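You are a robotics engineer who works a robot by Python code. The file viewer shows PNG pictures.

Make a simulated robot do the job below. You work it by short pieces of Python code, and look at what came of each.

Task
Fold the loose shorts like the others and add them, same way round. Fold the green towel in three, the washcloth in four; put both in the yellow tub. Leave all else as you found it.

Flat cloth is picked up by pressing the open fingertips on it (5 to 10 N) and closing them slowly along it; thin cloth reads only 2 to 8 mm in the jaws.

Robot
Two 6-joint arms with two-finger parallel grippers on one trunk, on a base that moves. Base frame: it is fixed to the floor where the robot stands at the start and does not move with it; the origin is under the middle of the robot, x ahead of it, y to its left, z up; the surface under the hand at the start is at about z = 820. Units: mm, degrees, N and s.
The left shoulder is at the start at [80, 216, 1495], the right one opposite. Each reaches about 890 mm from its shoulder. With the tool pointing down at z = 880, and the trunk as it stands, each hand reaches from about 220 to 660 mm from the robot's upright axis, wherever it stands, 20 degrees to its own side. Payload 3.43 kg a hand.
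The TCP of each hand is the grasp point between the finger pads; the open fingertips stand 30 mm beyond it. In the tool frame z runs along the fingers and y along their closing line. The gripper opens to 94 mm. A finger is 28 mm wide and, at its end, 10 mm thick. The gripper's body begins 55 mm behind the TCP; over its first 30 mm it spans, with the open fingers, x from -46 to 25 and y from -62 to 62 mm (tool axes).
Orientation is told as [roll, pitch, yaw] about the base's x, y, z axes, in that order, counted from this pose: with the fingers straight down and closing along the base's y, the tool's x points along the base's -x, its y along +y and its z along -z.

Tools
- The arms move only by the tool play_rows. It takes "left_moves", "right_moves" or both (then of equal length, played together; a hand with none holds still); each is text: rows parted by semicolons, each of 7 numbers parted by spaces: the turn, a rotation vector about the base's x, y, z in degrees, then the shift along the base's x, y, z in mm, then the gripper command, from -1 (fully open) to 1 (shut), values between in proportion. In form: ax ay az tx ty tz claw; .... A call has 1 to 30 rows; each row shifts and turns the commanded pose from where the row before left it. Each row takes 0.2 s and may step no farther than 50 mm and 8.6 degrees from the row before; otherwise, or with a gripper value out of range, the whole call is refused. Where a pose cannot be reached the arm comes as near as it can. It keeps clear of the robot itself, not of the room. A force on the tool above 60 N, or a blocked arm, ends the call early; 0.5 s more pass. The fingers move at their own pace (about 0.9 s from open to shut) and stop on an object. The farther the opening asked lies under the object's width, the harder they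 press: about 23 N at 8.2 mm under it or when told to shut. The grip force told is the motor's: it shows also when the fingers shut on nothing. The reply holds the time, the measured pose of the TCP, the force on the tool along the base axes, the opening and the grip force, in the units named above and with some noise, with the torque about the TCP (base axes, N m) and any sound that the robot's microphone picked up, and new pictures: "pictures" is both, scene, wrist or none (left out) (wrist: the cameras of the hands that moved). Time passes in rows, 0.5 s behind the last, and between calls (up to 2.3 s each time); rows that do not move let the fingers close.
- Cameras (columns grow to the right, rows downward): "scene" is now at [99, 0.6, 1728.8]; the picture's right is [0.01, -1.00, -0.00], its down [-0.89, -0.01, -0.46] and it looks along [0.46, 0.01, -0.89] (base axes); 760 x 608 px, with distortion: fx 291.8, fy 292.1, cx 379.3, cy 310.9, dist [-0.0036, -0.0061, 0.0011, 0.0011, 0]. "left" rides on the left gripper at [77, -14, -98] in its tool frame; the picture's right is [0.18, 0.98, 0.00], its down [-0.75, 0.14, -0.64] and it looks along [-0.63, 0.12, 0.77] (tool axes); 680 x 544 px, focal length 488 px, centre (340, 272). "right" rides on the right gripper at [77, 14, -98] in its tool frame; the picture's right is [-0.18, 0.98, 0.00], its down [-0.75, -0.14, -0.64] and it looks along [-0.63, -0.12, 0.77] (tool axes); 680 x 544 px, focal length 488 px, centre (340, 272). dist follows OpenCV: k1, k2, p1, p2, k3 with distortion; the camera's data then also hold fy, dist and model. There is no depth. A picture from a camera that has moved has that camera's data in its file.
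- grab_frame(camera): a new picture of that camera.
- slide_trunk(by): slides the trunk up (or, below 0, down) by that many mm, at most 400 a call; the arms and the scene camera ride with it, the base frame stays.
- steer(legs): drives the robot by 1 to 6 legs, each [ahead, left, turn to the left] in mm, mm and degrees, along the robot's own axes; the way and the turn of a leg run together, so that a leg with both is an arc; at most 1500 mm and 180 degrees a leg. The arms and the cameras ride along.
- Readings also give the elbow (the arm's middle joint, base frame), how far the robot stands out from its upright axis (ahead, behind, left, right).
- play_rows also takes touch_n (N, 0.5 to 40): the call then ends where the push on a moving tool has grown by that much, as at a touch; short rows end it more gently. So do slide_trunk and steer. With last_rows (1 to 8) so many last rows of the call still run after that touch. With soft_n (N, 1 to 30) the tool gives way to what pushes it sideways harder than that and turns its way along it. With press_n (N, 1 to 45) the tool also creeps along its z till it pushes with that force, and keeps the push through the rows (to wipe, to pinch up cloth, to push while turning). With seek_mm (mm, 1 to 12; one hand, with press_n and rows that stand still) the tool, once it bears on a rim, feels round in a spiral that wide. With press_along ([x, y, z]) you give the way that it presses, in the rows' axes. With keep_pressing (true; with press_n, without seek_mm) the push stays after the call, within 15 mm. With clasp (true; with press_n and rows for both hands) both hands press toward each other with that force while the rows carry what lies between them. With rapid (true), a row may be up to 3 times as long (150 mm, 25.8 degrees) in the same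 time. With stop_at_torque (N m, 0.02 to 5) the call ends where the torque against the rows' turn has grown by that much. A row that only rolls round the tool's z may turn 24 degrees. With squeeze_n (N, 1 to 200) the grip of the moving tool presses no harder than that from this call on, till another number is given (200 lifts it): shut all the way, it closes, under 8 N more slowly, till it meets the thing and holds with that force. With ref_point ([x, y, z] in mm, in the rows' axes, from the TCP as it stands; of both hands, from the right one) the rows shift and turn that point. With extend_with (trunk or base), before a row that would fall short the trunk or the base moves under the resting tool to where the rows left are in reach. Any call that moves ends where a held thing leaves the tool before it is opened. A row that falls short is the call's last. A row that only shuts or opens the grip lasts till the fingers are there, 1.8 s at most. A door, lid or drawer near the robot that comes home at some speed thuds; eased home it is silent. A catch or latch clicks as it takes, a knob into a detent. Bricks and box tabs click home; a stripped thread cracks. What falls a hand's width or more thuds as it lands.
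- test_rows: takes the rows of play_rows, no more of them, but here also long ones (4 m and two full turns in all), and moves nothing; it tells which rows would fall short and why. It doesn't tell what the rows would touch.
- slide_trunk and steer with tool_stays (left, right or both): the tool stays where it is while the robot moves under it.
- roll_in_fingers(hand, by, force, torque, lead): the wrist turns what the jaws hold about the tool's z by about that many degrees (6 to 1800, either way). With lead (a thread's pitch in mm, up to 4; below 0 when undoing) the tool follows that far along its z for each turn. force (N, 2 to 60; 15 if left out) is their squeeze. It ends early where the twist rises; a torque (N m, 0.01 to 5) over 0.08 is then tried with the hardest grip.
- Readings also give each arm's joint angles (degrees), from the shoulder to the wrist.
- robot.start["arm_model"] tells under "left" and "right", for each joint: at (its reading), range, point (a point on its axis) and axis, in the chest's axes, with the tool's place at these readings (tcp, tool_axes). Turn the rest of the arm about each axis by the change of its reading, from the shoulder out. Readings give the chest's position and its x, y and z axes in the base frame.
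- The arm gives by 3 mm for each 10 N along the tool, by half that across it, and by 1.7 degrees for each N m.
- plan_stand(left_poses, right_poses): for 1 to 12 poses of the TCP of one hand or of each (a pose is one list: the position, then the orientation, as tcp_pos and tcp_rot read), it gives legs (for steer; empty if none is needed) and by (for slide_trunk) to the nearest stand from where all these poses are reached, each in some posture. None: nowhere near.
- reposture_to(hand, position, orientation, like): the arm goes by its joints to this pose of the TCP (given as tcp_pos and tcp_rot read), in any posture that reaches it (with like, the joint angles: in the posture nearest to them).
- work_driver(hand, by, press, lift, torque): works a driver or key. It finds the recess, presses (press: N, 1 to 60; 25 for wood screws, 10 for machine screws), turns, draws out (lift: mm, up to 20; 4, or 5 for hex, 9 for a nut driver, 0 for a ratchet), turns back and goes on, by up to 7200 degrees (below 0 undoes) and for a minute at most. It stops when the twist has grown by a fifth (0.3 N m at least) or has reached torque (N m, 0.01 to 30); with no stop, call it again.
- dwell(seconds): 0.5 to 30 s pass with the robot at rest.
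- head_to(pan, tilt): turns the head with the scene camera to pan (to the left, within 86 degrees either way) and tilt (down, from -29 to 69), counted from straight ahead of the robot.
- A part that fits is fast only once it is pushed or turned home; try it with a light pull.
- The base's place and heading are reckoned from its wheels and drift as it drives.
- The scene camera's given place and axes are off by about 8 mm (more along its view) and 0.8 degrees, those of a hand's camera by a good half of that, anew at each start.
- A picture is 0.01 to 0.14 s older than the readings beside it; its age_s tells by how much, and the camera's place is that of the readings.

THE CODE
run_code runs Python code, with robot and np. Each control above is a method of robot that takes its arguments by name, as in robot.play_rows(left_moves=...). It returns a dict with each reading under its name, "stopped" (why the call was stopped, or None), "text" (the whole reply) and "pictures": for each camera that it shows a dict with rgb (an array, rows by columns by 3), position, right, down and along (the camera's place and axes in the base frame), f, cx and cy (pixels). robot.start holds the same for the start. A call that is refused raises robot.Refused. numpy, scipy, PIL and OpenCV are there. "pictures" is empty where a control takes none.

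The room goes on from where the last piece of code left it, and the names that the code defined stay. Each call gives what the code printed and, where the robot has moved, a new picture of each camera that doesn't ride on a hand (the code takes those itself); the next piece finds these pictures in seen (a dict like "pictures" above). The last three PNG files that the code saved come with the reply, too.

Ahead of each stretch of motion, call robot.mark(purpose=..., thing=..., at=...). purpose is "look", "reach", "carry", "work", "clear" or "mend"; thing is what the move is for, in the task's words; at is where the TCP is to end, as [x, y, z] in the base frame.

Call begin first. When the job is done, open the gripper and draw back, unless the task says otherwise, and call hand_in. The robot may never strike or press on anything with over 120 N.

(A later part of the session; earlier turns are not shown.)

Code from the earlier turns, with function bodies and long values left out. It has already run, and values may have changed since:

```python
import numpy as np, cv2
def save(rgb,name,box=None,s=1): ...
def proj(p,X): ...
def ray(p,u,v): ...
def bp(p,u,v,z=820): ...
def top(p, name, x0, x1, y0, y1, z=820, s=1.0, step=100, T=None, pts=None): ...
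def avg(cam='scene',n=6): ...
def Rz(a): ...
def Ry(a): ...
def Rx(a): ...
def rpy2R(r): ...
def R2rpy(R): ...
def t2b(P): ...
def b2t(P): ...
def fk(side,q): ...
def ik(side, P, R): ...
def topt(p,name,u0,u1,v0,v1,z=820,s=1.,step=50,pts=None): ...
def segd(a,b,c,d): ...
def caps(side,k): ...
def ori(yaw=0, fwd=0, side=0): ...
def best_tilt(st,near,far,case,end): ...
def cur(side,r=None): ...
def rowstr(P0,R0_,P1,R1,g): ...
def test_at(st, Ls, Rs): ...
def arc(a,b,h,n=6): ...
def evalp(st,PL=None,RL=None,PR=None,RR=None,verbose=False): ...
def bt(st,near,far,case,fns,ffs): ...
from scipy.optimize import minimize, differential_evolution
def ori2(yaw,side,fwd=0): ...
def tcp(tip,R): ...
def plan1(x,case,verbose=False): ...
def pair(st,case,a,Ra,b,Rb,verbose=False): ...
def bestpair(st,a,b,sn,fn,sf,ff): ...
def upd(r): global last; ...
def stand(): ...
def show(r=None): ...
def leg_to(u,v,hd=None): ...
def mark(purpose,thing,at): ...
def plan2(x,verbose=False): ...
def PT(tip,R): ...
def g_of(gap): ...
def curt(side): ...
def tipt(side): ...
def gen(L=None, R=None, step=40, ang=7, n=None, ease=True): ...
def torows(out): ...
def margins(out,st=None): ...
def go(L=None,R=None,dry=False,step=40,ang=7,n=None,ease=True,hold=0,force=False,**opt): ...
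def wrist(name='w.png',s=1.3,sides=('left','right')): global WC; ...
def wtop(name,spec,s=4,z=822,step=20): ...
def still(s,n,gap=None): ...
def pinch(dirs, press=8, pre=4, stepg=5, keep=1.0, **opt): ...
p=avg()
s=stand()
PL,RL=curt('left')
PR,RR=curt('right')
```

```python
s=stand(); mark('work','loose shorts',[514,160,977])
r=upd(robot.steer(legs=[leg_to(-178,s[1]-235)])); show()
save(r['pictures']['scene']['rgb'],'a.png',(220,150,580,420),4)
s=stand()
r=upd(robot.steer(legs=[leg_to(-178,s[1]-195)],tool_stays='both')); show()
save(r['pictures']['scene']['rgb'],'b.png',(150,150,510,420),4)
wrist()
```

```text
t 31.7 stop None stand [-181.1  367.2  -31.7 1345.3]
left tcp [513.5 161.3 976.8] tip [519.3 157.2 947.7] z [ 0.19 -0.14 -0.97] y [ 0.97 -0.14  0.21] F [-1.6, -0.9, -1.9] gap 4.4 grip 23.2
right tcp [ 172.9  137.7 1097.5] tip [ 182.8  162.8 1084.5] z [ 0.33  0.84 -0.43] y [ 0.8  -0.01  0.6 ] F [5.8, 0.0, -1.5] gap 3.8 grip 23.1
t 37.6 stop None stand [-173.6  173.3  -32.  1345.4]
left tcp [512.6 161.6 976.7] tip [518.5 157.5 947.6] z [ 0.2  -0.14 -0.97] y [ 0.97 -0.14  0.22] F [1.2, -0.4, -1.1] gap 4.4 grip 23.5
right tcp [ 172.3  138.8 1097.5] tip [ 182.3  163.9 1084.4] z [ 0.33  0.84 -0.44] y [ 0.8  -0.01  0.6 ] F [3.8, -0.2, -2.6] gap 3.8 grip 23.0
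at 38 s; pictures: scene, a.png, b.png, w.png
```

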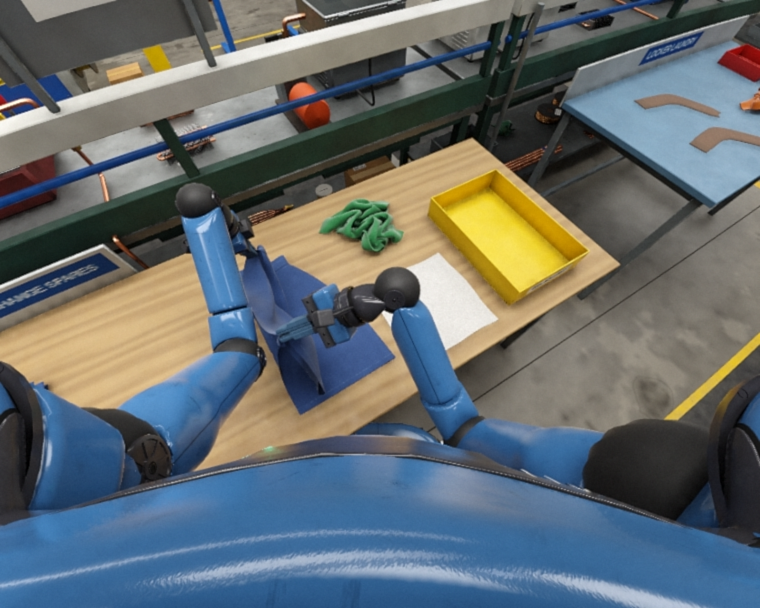

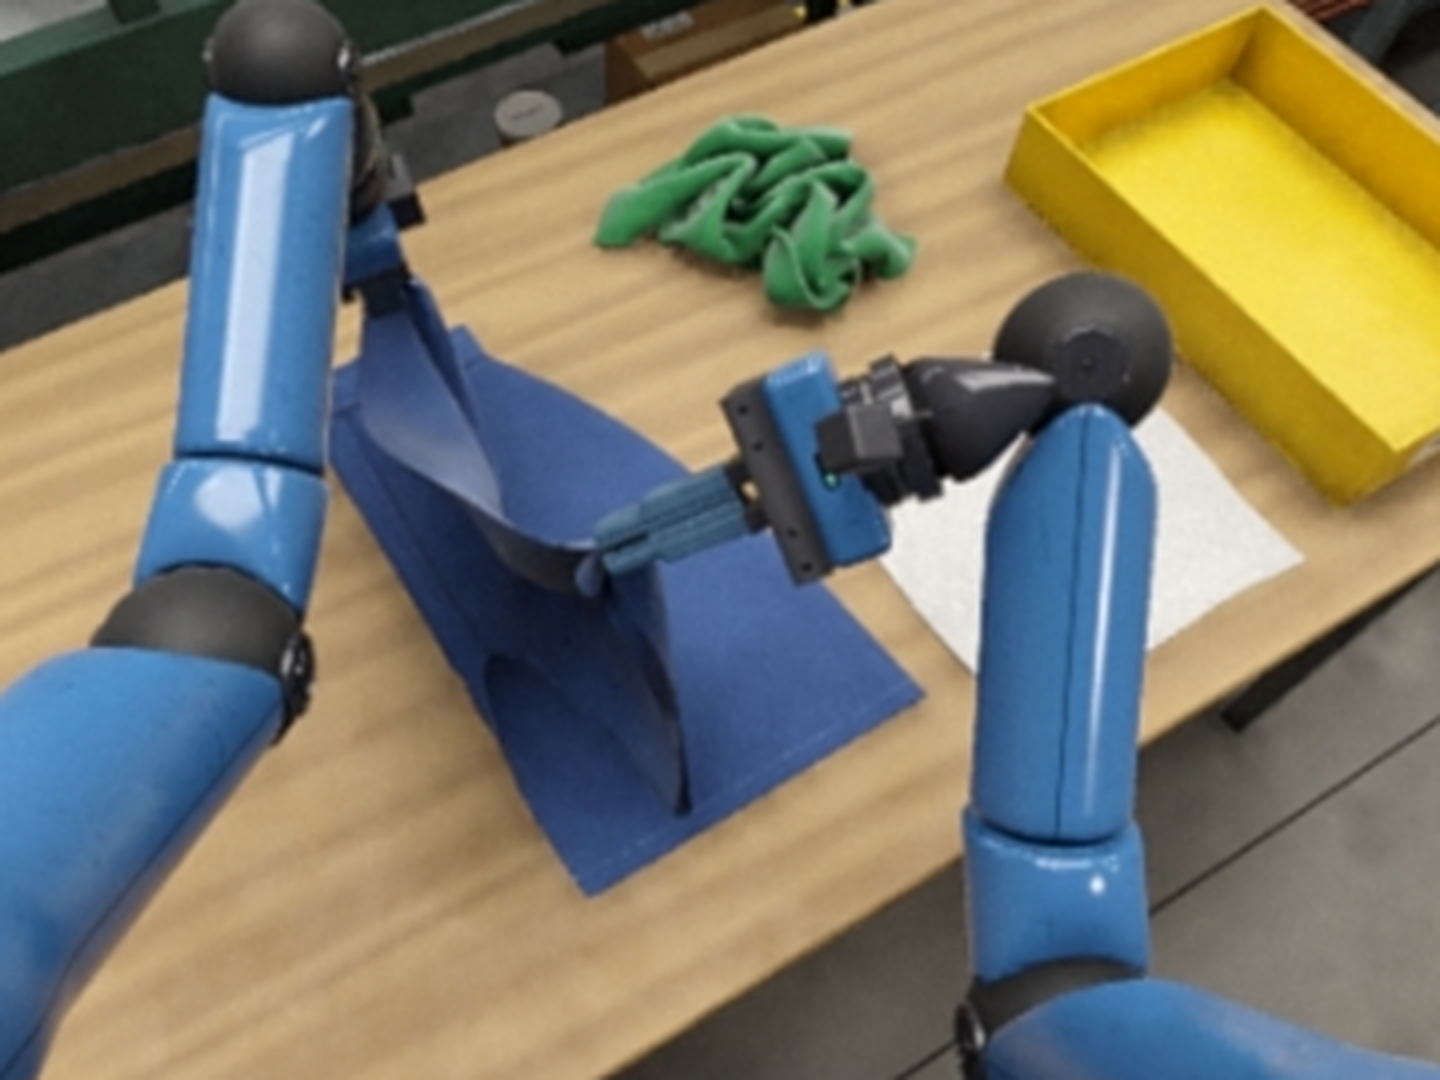

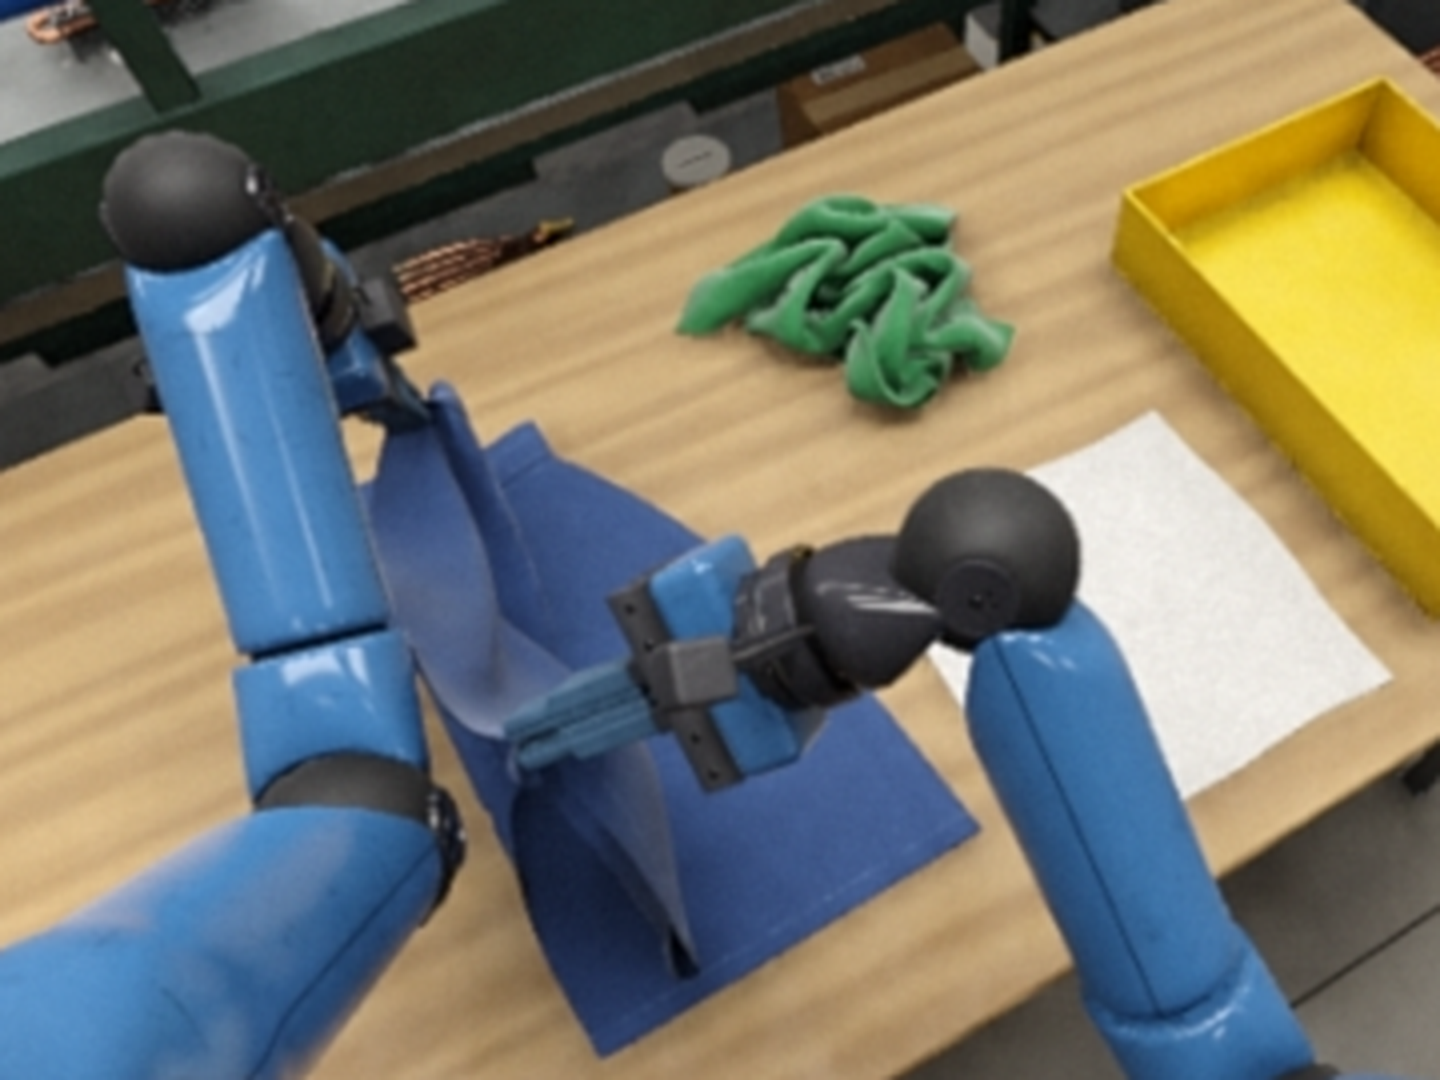

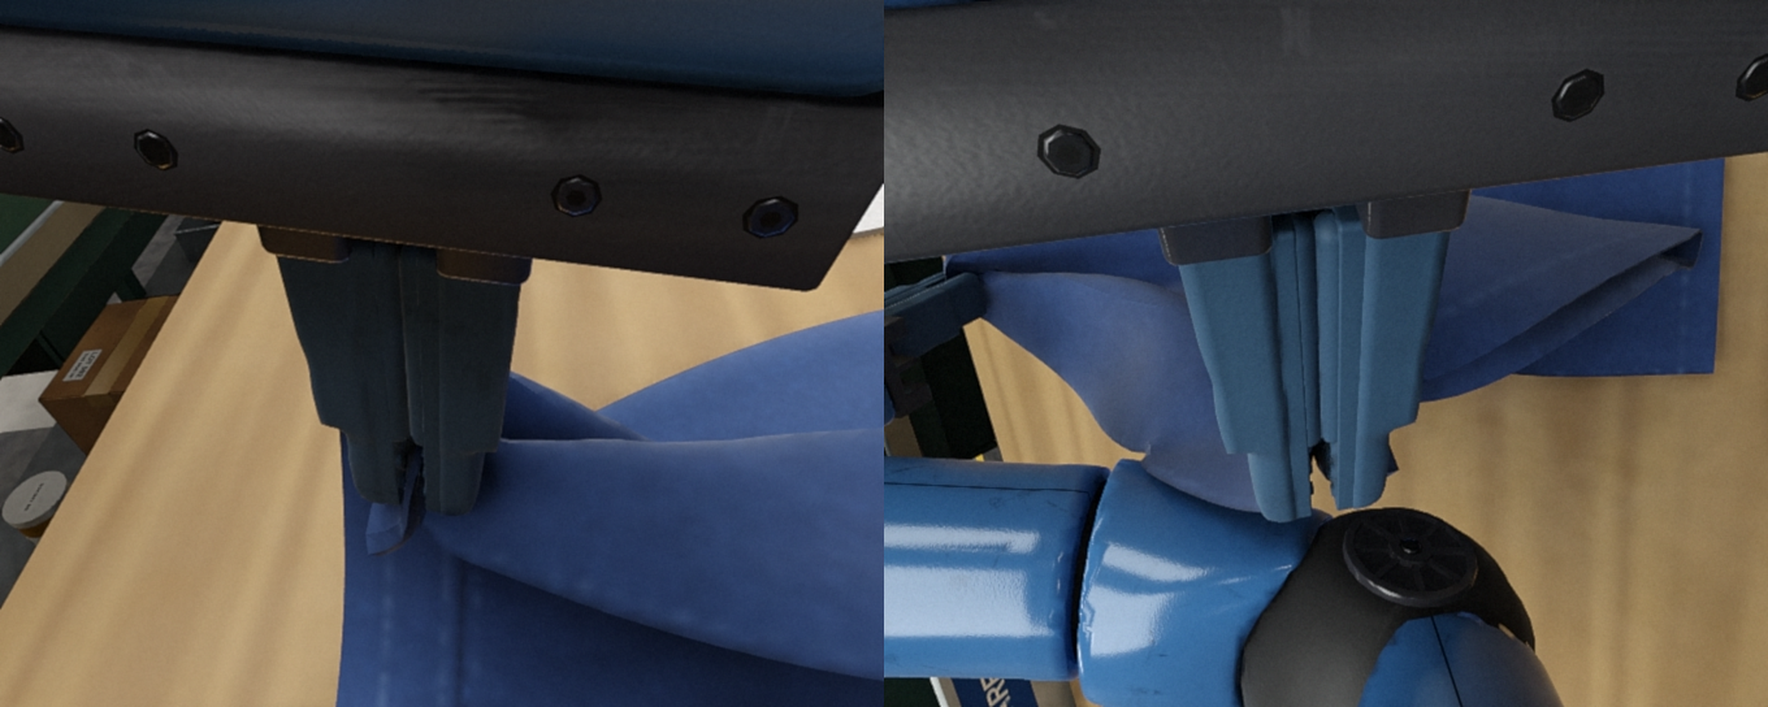

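```python
def tri(*obs):
    A=np.zeros((3,3));b=np.zeros(3)
    for p_,u,v in obs:
        d=ray(p_,u,v); d/=np.linalg.norm(d); M=np.eye(3)-np.outer(d,d); A+=M; b+=M@np.array(p_['position'])
    X=np.linalg.solve(A,b); return b2t(X).round(1),[np.linalg.norm(proj(p_,X)[0]-[u,v]).round(1) for p_,u,v in obs]
def wpx(x,y,s=1.3):
    c='left' if x<680*s else 'right'
    if c=='right': x-=680*s
    return (WC[c],679.5-x/s,543.5-y/s)
S=seen['scene']
print('inner corner',tri((S,323.5,393),wpx(1700,232)))
print('lower inner corner',tri((S,300.5,413.5),wpx(1715,373)), b2t(bp(*wpx(1715,373),824)))
topt(S,'a.png',0,700,-250,500,s=1.6)
```

```text
inner corner (array([105.7, 155.3, 865.5]), [np.float64(1.9), np.float64(7.8)])
lower inner corner (array([ 94.9, 226.1, 850.7]), [np.float64(1.1), np.float64(4.2)]) [ 91.9718981  233.35252947 824.        ]
at 38 s; pictures: a.png
```

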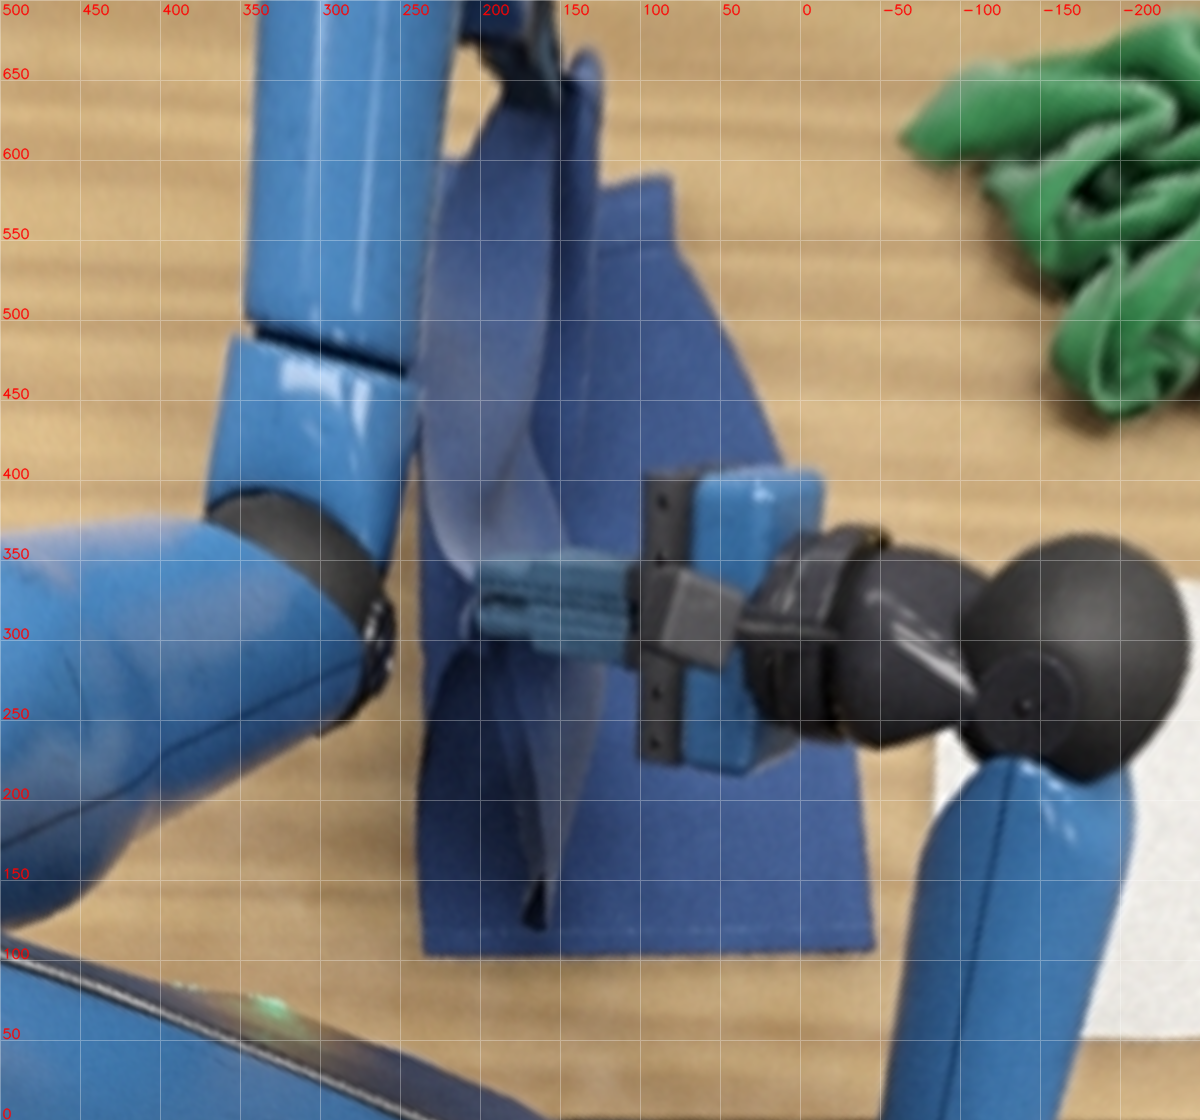

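```python
st=stand()
def f(x): return -pair(st,'B',[x[0],238,1085],ori2(-90,x[1],x[2]),[519,x[3],x[4]],ori2(-98,x[5],x[6]))
r_=differential_evolution(f,[(175,200),(50,85),(0,50),(200,280),(950,985),(-30,0),(0,15)],maxiter=40,popsize=8,seed=1,polish=False)
print(r_.x.round(),r_.fun); x=r_.x
pair(st,'B',[x[0],238,1085],ori2(-90,x[1],x[2]),[519,x[3],x[4]],ori2(-98,x[5],x[6]),True)
```

```text
[199.  83.  15. 280. 951. -30.  15.] -7.053373247725889
left [  42.   22.    0.   97.   34. -107.  -99.] 7.7 elbow [ 176.  344. 1024.] D 506 torso 51
right [-40.  13.   0. 104.  79. -85. 103.] 30.3 elbow [-105.  -36. 1001.] D 477 torso 33
clear 42
at 38 s; pictures: none, as the robot has not moved
```

```python
mark('mend','loose shorts',[186,208,1085])
go(L=[([519,225,955],ori2(-98,-17,12),0),([519,272,958],ori2(-98,-24,12),0)],R=[([188,195,1087],ori2(-90,70,28),0),([192,238,1083],ori2(-90,80,20),0)],step=18,ang=5)
wrist(); S=robot.grab_frame(camera='scene')['pictures']['scene']; topt(S,'a.png',0,700,-250,500,s=1.6)
```

```text
rows 8 margins [6, 6, 5, 5, 5, 5, 4, 4, 4]
t 40.0 stop None stand [-173.6  173.2  -32.  1345.4]
left tcp [513.5 284.5 984.6] tip [519.2 272.4 957.7] z [ 0.19 -0.4  -0.9 ] y [ 0.96 -0.13  0.26] F [-1.7, -1.8, -0.3] gap 4.4 grip 23.0
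right tcp [ 190.4  208.2 1087.6] tip [ 192.2  237.8 1082.7] z [ 0.06  0.98 -0.16] y [ 0.94 -0.    0.34] F [6.8, -0.7, -1.9] gap 3.8 grip 23.0
left joints allow a turn about the tool's z of: [70.0, -260.0]
right joints allow a turn about the tool's z of: [70.0, -270.0]
at 41 s; pictures: scene, w.png, a.png
```

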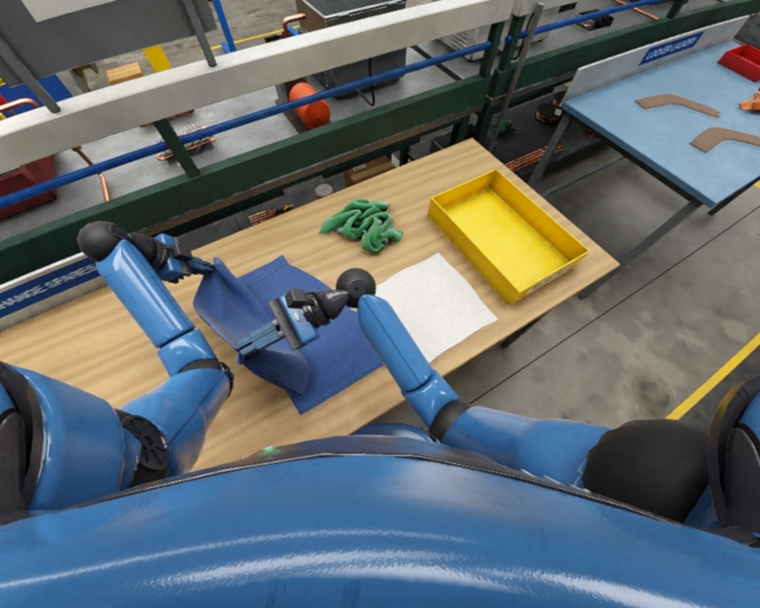

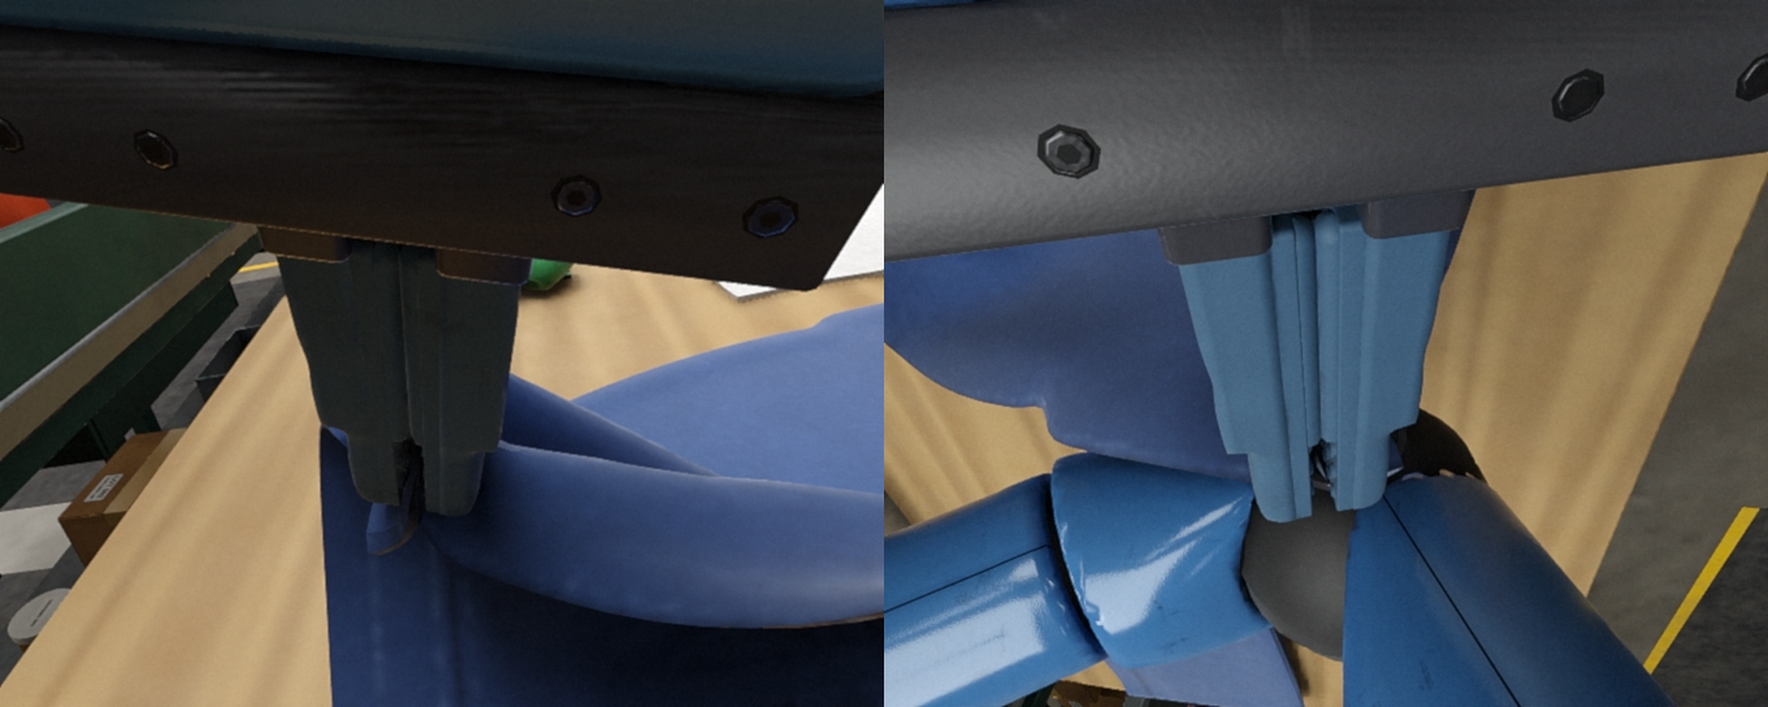

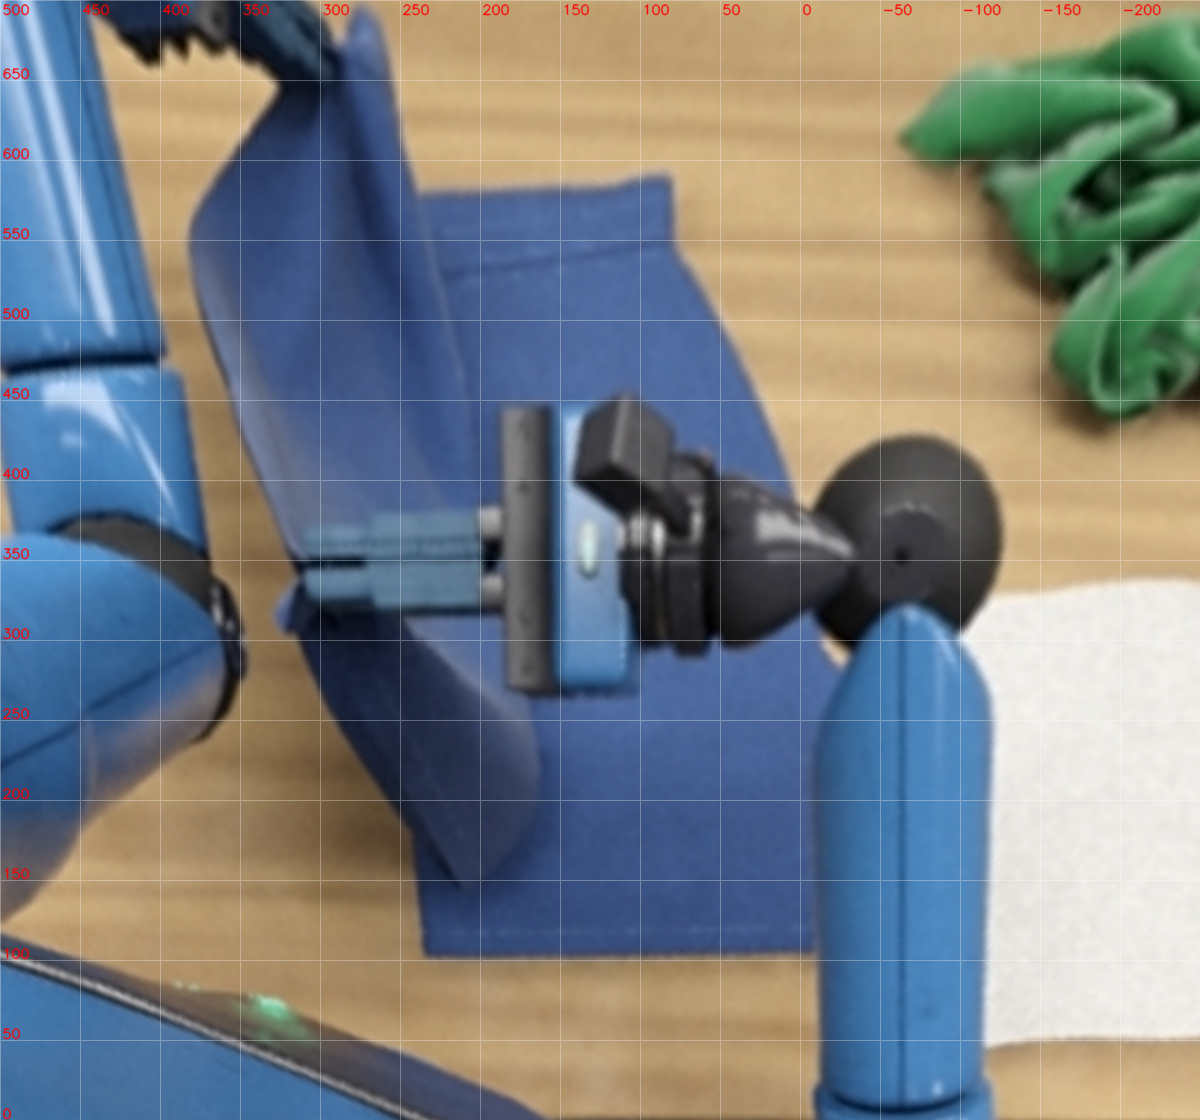

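```python
mark('work','loose shorts',[158,-48,860])
go(L=[([519,255,965],ori2(-98,-17,12),0),([519,195,955],ori2(-94,3,12),0),([519,130,915],ori2(-88,26,16),0)],
   R=[([172,218,1040],ori2(-90,77,17),0),([160,145,985],ori2(-90,72,12),0),([158,45,920],ori2(-90,66,8),0)],step=20,ang=5)
wrist(); S=robot.grab_frame(camera='scene')['pictures']['scene']; topt(S,'a.png',0,700,-250,500,s=1.6)
```

```text
rows 15 margins [4, 3, 3, 3, 2, 2, 2, 2, 2, 3, 4, 5, 6, 7, 8, 7]
t 45.0 stop None stand [-173.6  173.2  -32.  1345.4]
left tcp [511.5 116.6 940.9] tip [519.  129.7 915. ] z [ 0.25  0.44 -0.86] y [0.96 0.03 0.29] F [-0.1, 1.0, 0.6] gap 4.4 grip 23.3
right tcp [155.7  17.9 932.2] tip [157.3  45.4 920.2] z [ 0.05  0.92 -0.4 ] y [0.99 0.   0.14] F [6.6, 1.3, -2.4] gap 3.8 grip 23.1
left joints allow a turn about the tool's z of: [110.0, -230.0]
right joints allow a turn about the tool's z of: [80.0, -250.0]
at 46 s; pictures: scene, w.png, a.png
```

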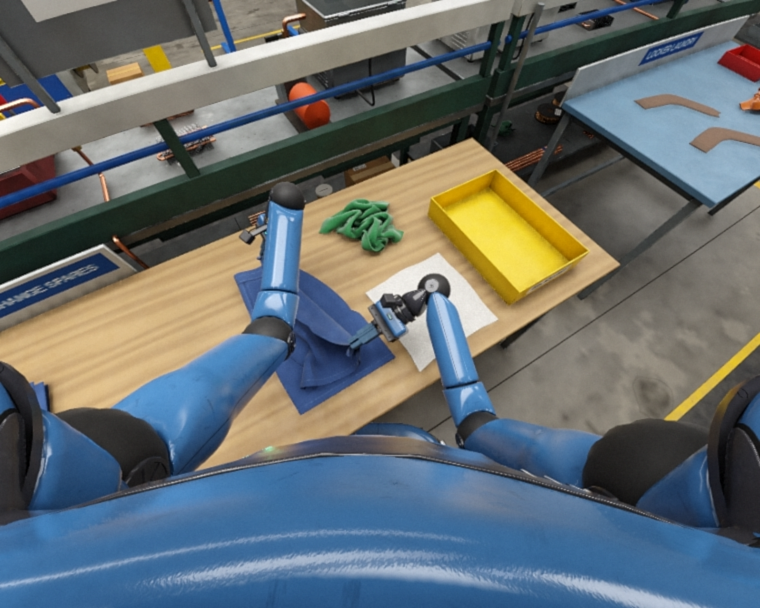

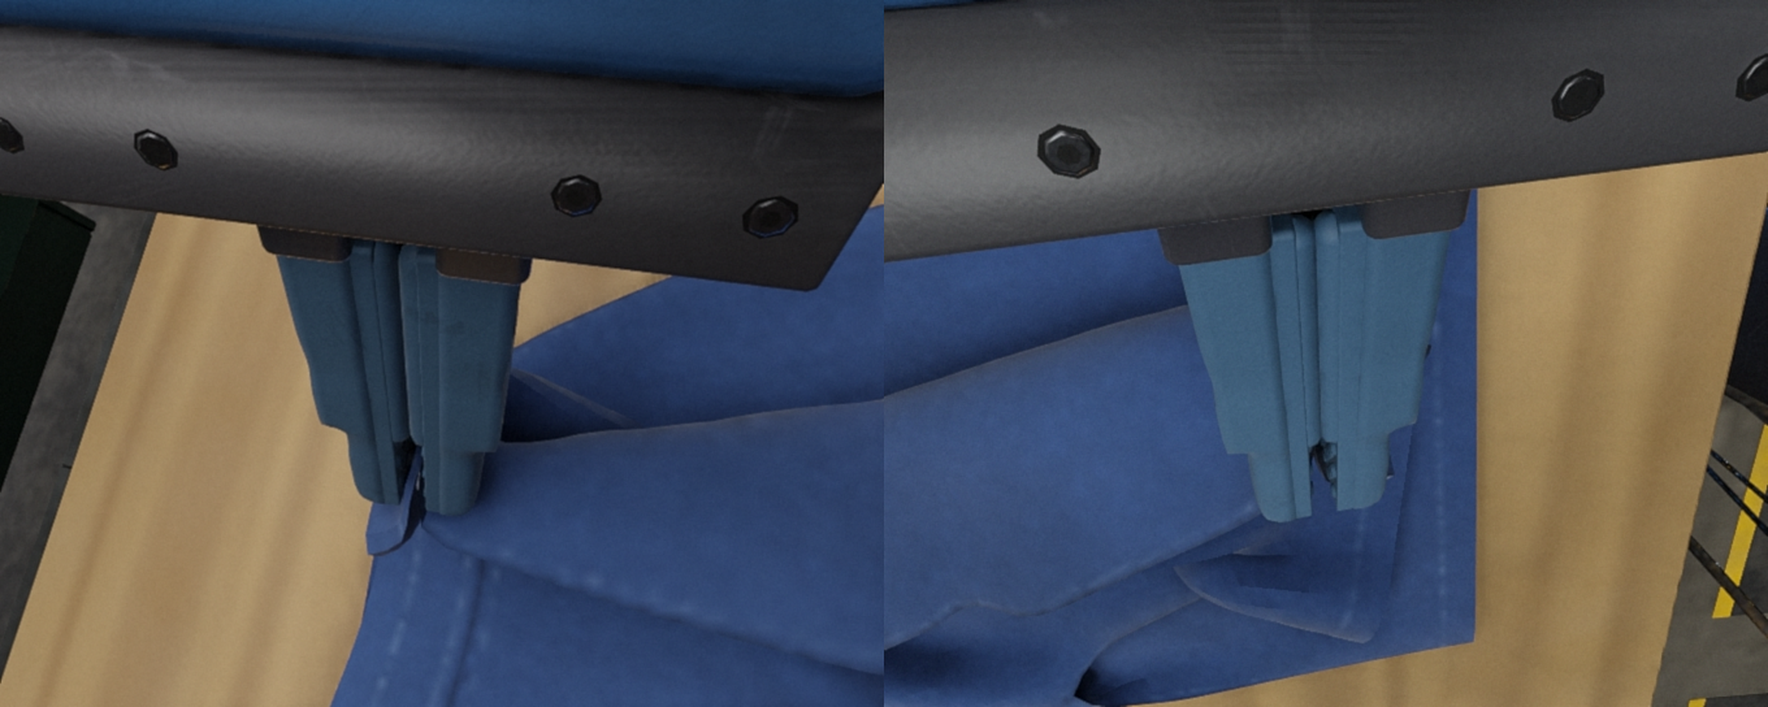

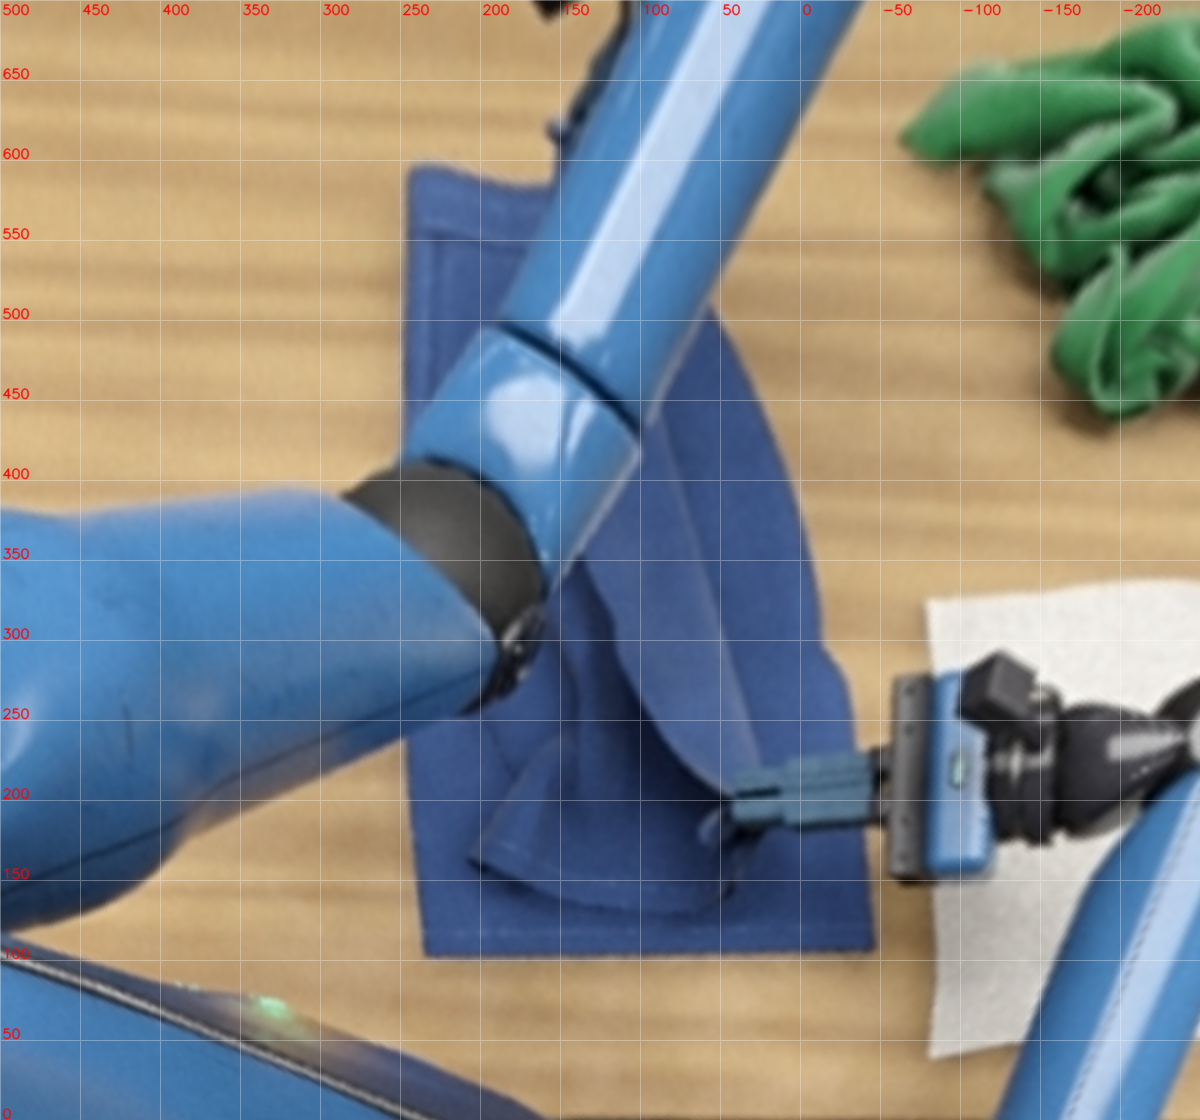

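```python
st=stand()
for dv in (0,60,120):
    s_=st+[0,dv,0,0]
    def f(x): return -pair(s_,'B',[160,268,1097],ori2(-90,x[0],x[1]),[519,315,985],ori2(-98,x[2],x[3]))
    r_=differential_evolution(f,[(50,88),(-10,40),(-35,20),(0,20)],maxiter=25,popsize=8,seed=1,polish=False); x=r_.x
    print(dv,x.round(),r_.fun); pair(s_,'B',[160,268,1097],ori2(-90,x[0],x[1]),[519,315,985],ori2(-98,x[2],x[3]),True)
    print('end',max((round(pair(s_,'B',[158,-24,845],ori2(-90,58,8),[517,97,845],ori2(-85,a,b)),1),a,b) for a in (20,30,40,50,60) for b in (10,20,30,40) if a>=30))
```

```text
0 [ 86.  -9. -35.  16.] -3.026988801020148
left [  49.   25.    0.   96.   41. -112. -100.] 3.1 elbow [ 190.  367. 1034.] D 509 torso 51
right [-45.   9.   0. 109.  81. -82. 128.] 33.5 elbow [-127.  -31.  994.] D 456 torso 26
clear 18
end (np.float64(6.3), 40, 40)
60 [ 71.   2. -35.  20.] -9.016003848594437
left [  42.   21.    0.  102.   40. -106.  -97.] 9.0 elbow [ 172.  402. 1021.] D 486 torso 51
right [-38.  12.   0. 118.  71. -97. 127.] 17.6 elbow [-109.   19.  999.] D 416 torso 35
clear 59
end (np.float64(1.0), 30, 40)
120 [ 78.  27. -35.  20.] -12.535207666888283
left [  34.   20.    0.  104.   37. -102.  -91.] 12.5 elbow [ 169.  439. 1019.] D 480 torso 51
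right [-27.   6.   0. 118.  81. -96.  97.] 19.5 elbow [-143.   62.  990.] D 415 torso 43
clear 102
end (np.float64(-2.6), 30, 40)
at 46 s; pictures: none, as the robot has not moved
```

```python
mark('mend','loose shorts',[163,232,1100])
go(L=[([519,200,975],ori2(-94,-2,14),0),([519,262,1012],ori2(-98,-26,15),0),([519,312,987],ori2(-98,-35,15),0)],
   R=[([158,120,1005],ori2(-90,73,6),0),([160,205,1088],ori2(-90,82,0),0),([163,262,1098],ori2(-90,86,-5),0)],step=22,ang=5)
wrist(); S=robot.grab_frame(camera='scene')['pictures']['scene']; topt(S,'a.png',0,700,-250,500,s=1.6)
```

```text
rows 16 margins [7, 8, 7, 6, 5, 4, 2, 1, 0, 0, -1, -1, 0, 0, 1, 2, 2]
t 49.4 stop None stand [-173.6  173.2  -32.  1345.4]
left tcp [ 512.5  329.5 1010.9] tip [518.8 312.3 987.1] z [ 0.21 -0.57 -0.79] y [ 0.94 -0.12  0.33] F [-1.5, -0.8, 0.6] gap 4.4 grip 23.1
right tcp [ 163.6  232.6 1100.2] tip [ 163.5  262.5 1098.1] z [-0.    1.   -0.07] y [ 1.   -0.01 -0.08] F [7.9, -0.3, -3.3] gap 3.8 grip 23.1
left joints allow a turn about the tool's z of: [70.0, -270.0]
right joints allow a turn about the tool's z of: [40.0, -290.0]
at 51 s; pictures: scene, w.png, a.png
```

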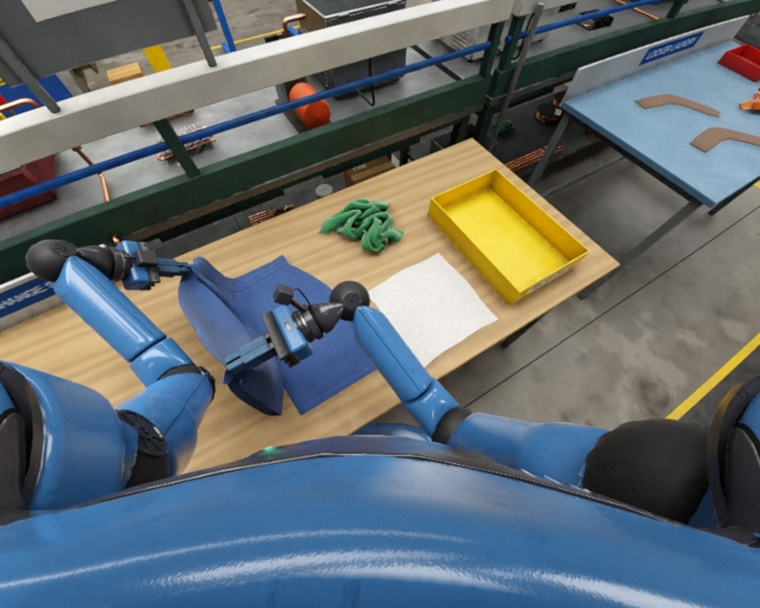

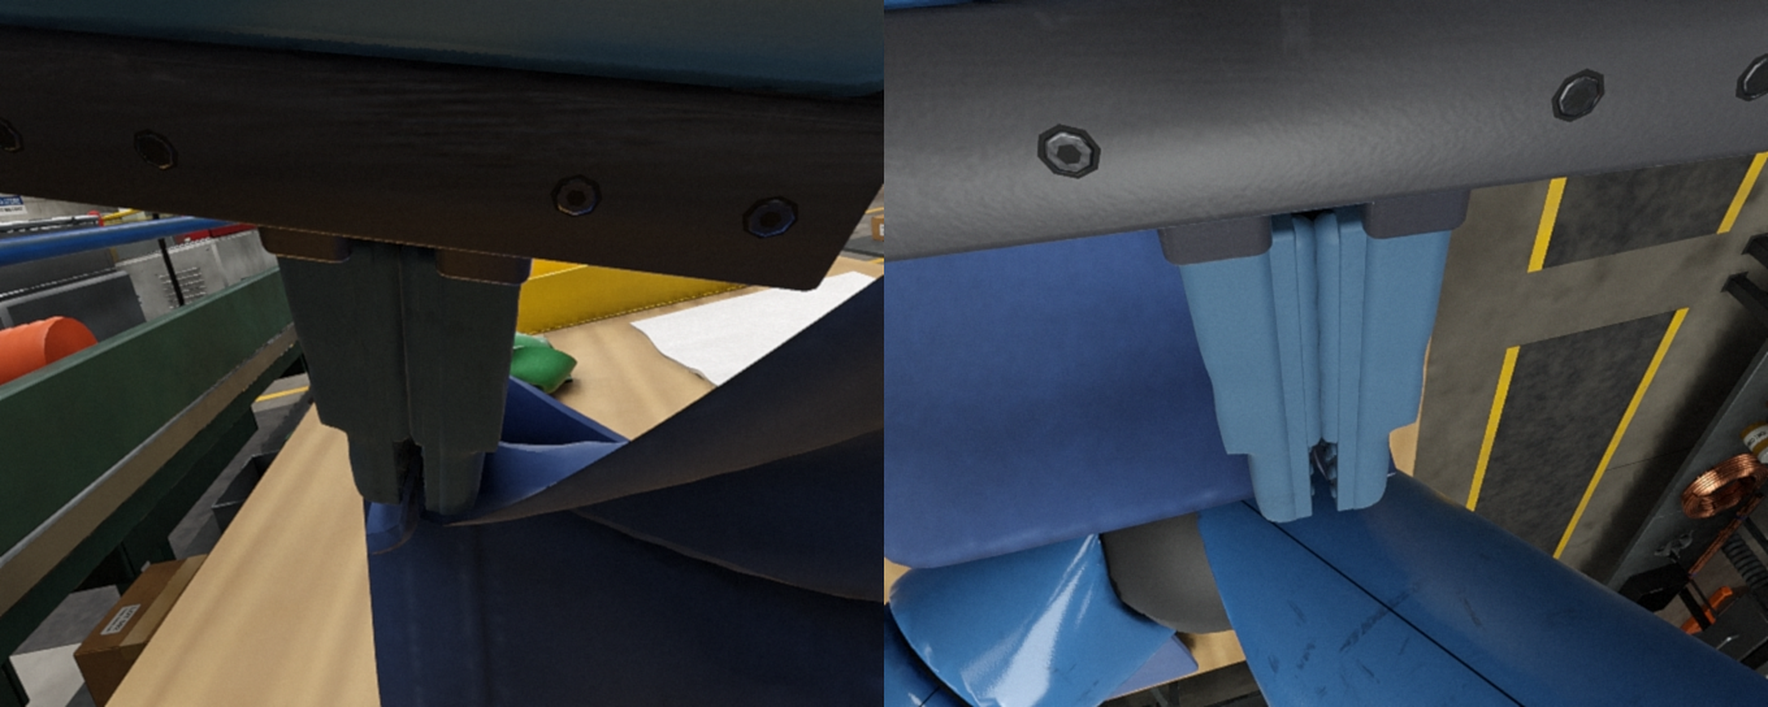

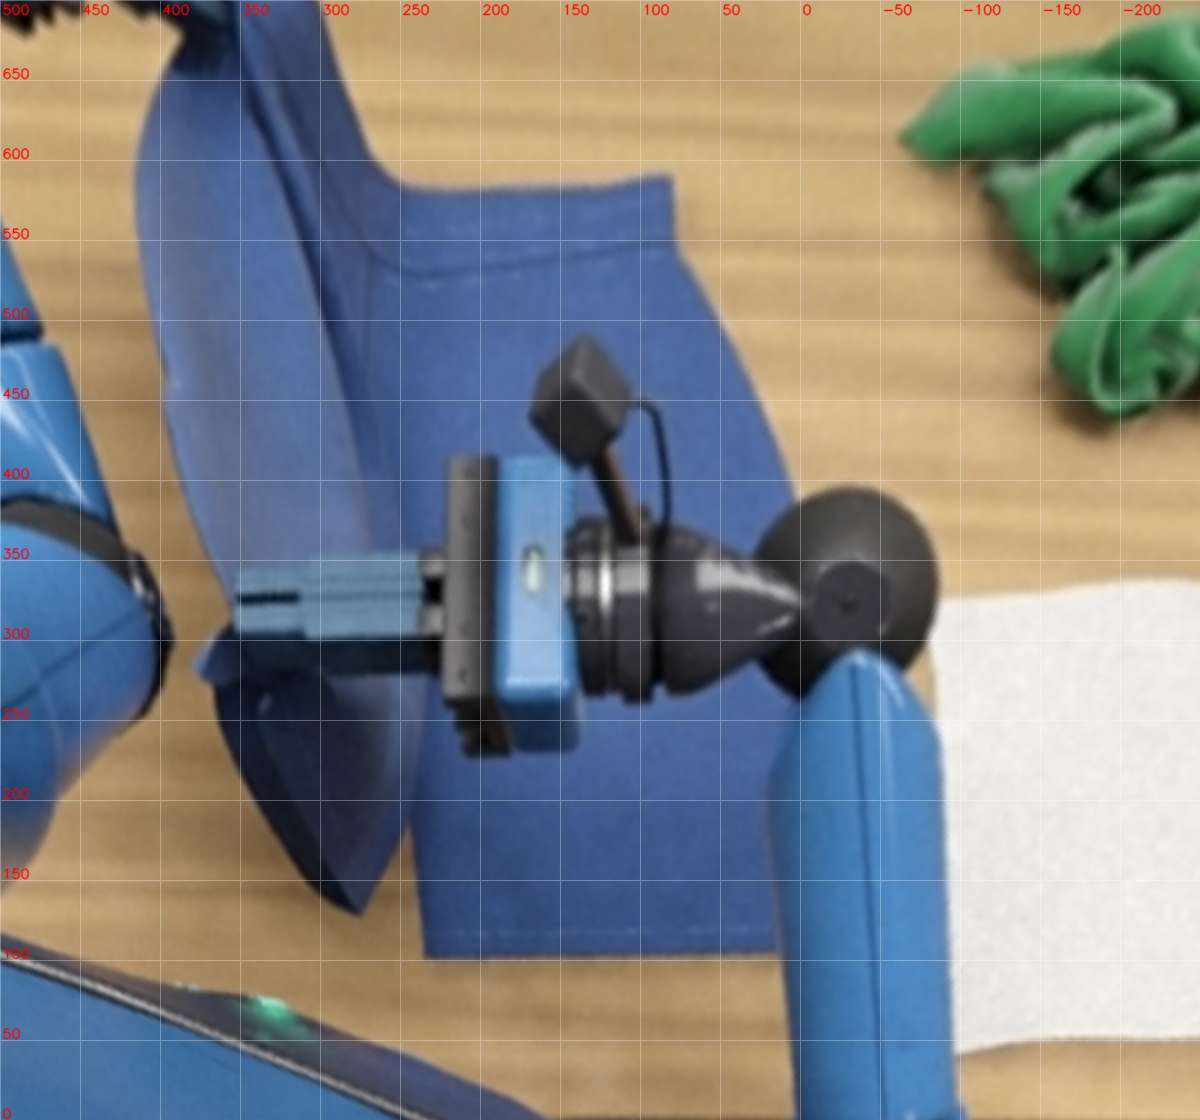

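```python
mark('work','loose shorts',[158,-50,860])
go(L=[([519,278,968],ori2(-97,-22,12),0),([519,205,922],ori2(-93,8,13),0),([518,142,878],ori2(-88,30,17),0),([517,102,850],ori2(-84,42,22),0)],
   R=[([157,243,1062],ori2(-90,84,-2),0),([156,165,995],ori2(-90,76,3),0),([155,65,910],ori2(-90,67,4),0),([154,-20,850],ori2(-90,62,4),0)],step=20,ang=5)
wrist(); S=robot.grab_frame(camera='scene')['pictures']['scene']; topt(S,'a.png',0,700,-250,500,s=1.6)
```

```text
rows 24 margins [2, 2, 2, 2, 2, 3, 3, 4, 4, 4, 5, 6, 8, 10, 11, 12, 11, 9, 8, 7, 6, 5, 5, 4, 4]
t 55.9 stop None stand [-173.6  173.2  -32.  1345.4]
left tcp [508.9  81.7 870.6] tip [517.2 101.7 849.9] z [ 0.28  0.67 -0.69] y [0.9  0.08 0.44] F [-0.7, 2.1, 0.7] gap 4.4 grip 23.2
right tcp [153.  -47.1 864. ] tip [153.8 -20.6 849.8] z [ 0.03  0.88 -0.47] y [1.   0.01 0.07] F [5.9, 0.4, 0.6] gap 3.8 grip 23.3
left joints allow a turn about the tool's z of: [130.0, -200.0]
right joints allow a turn about the tool's z of: [90.0, -240.0]
at 56 s; pictures: scene, w.png, a.png
```

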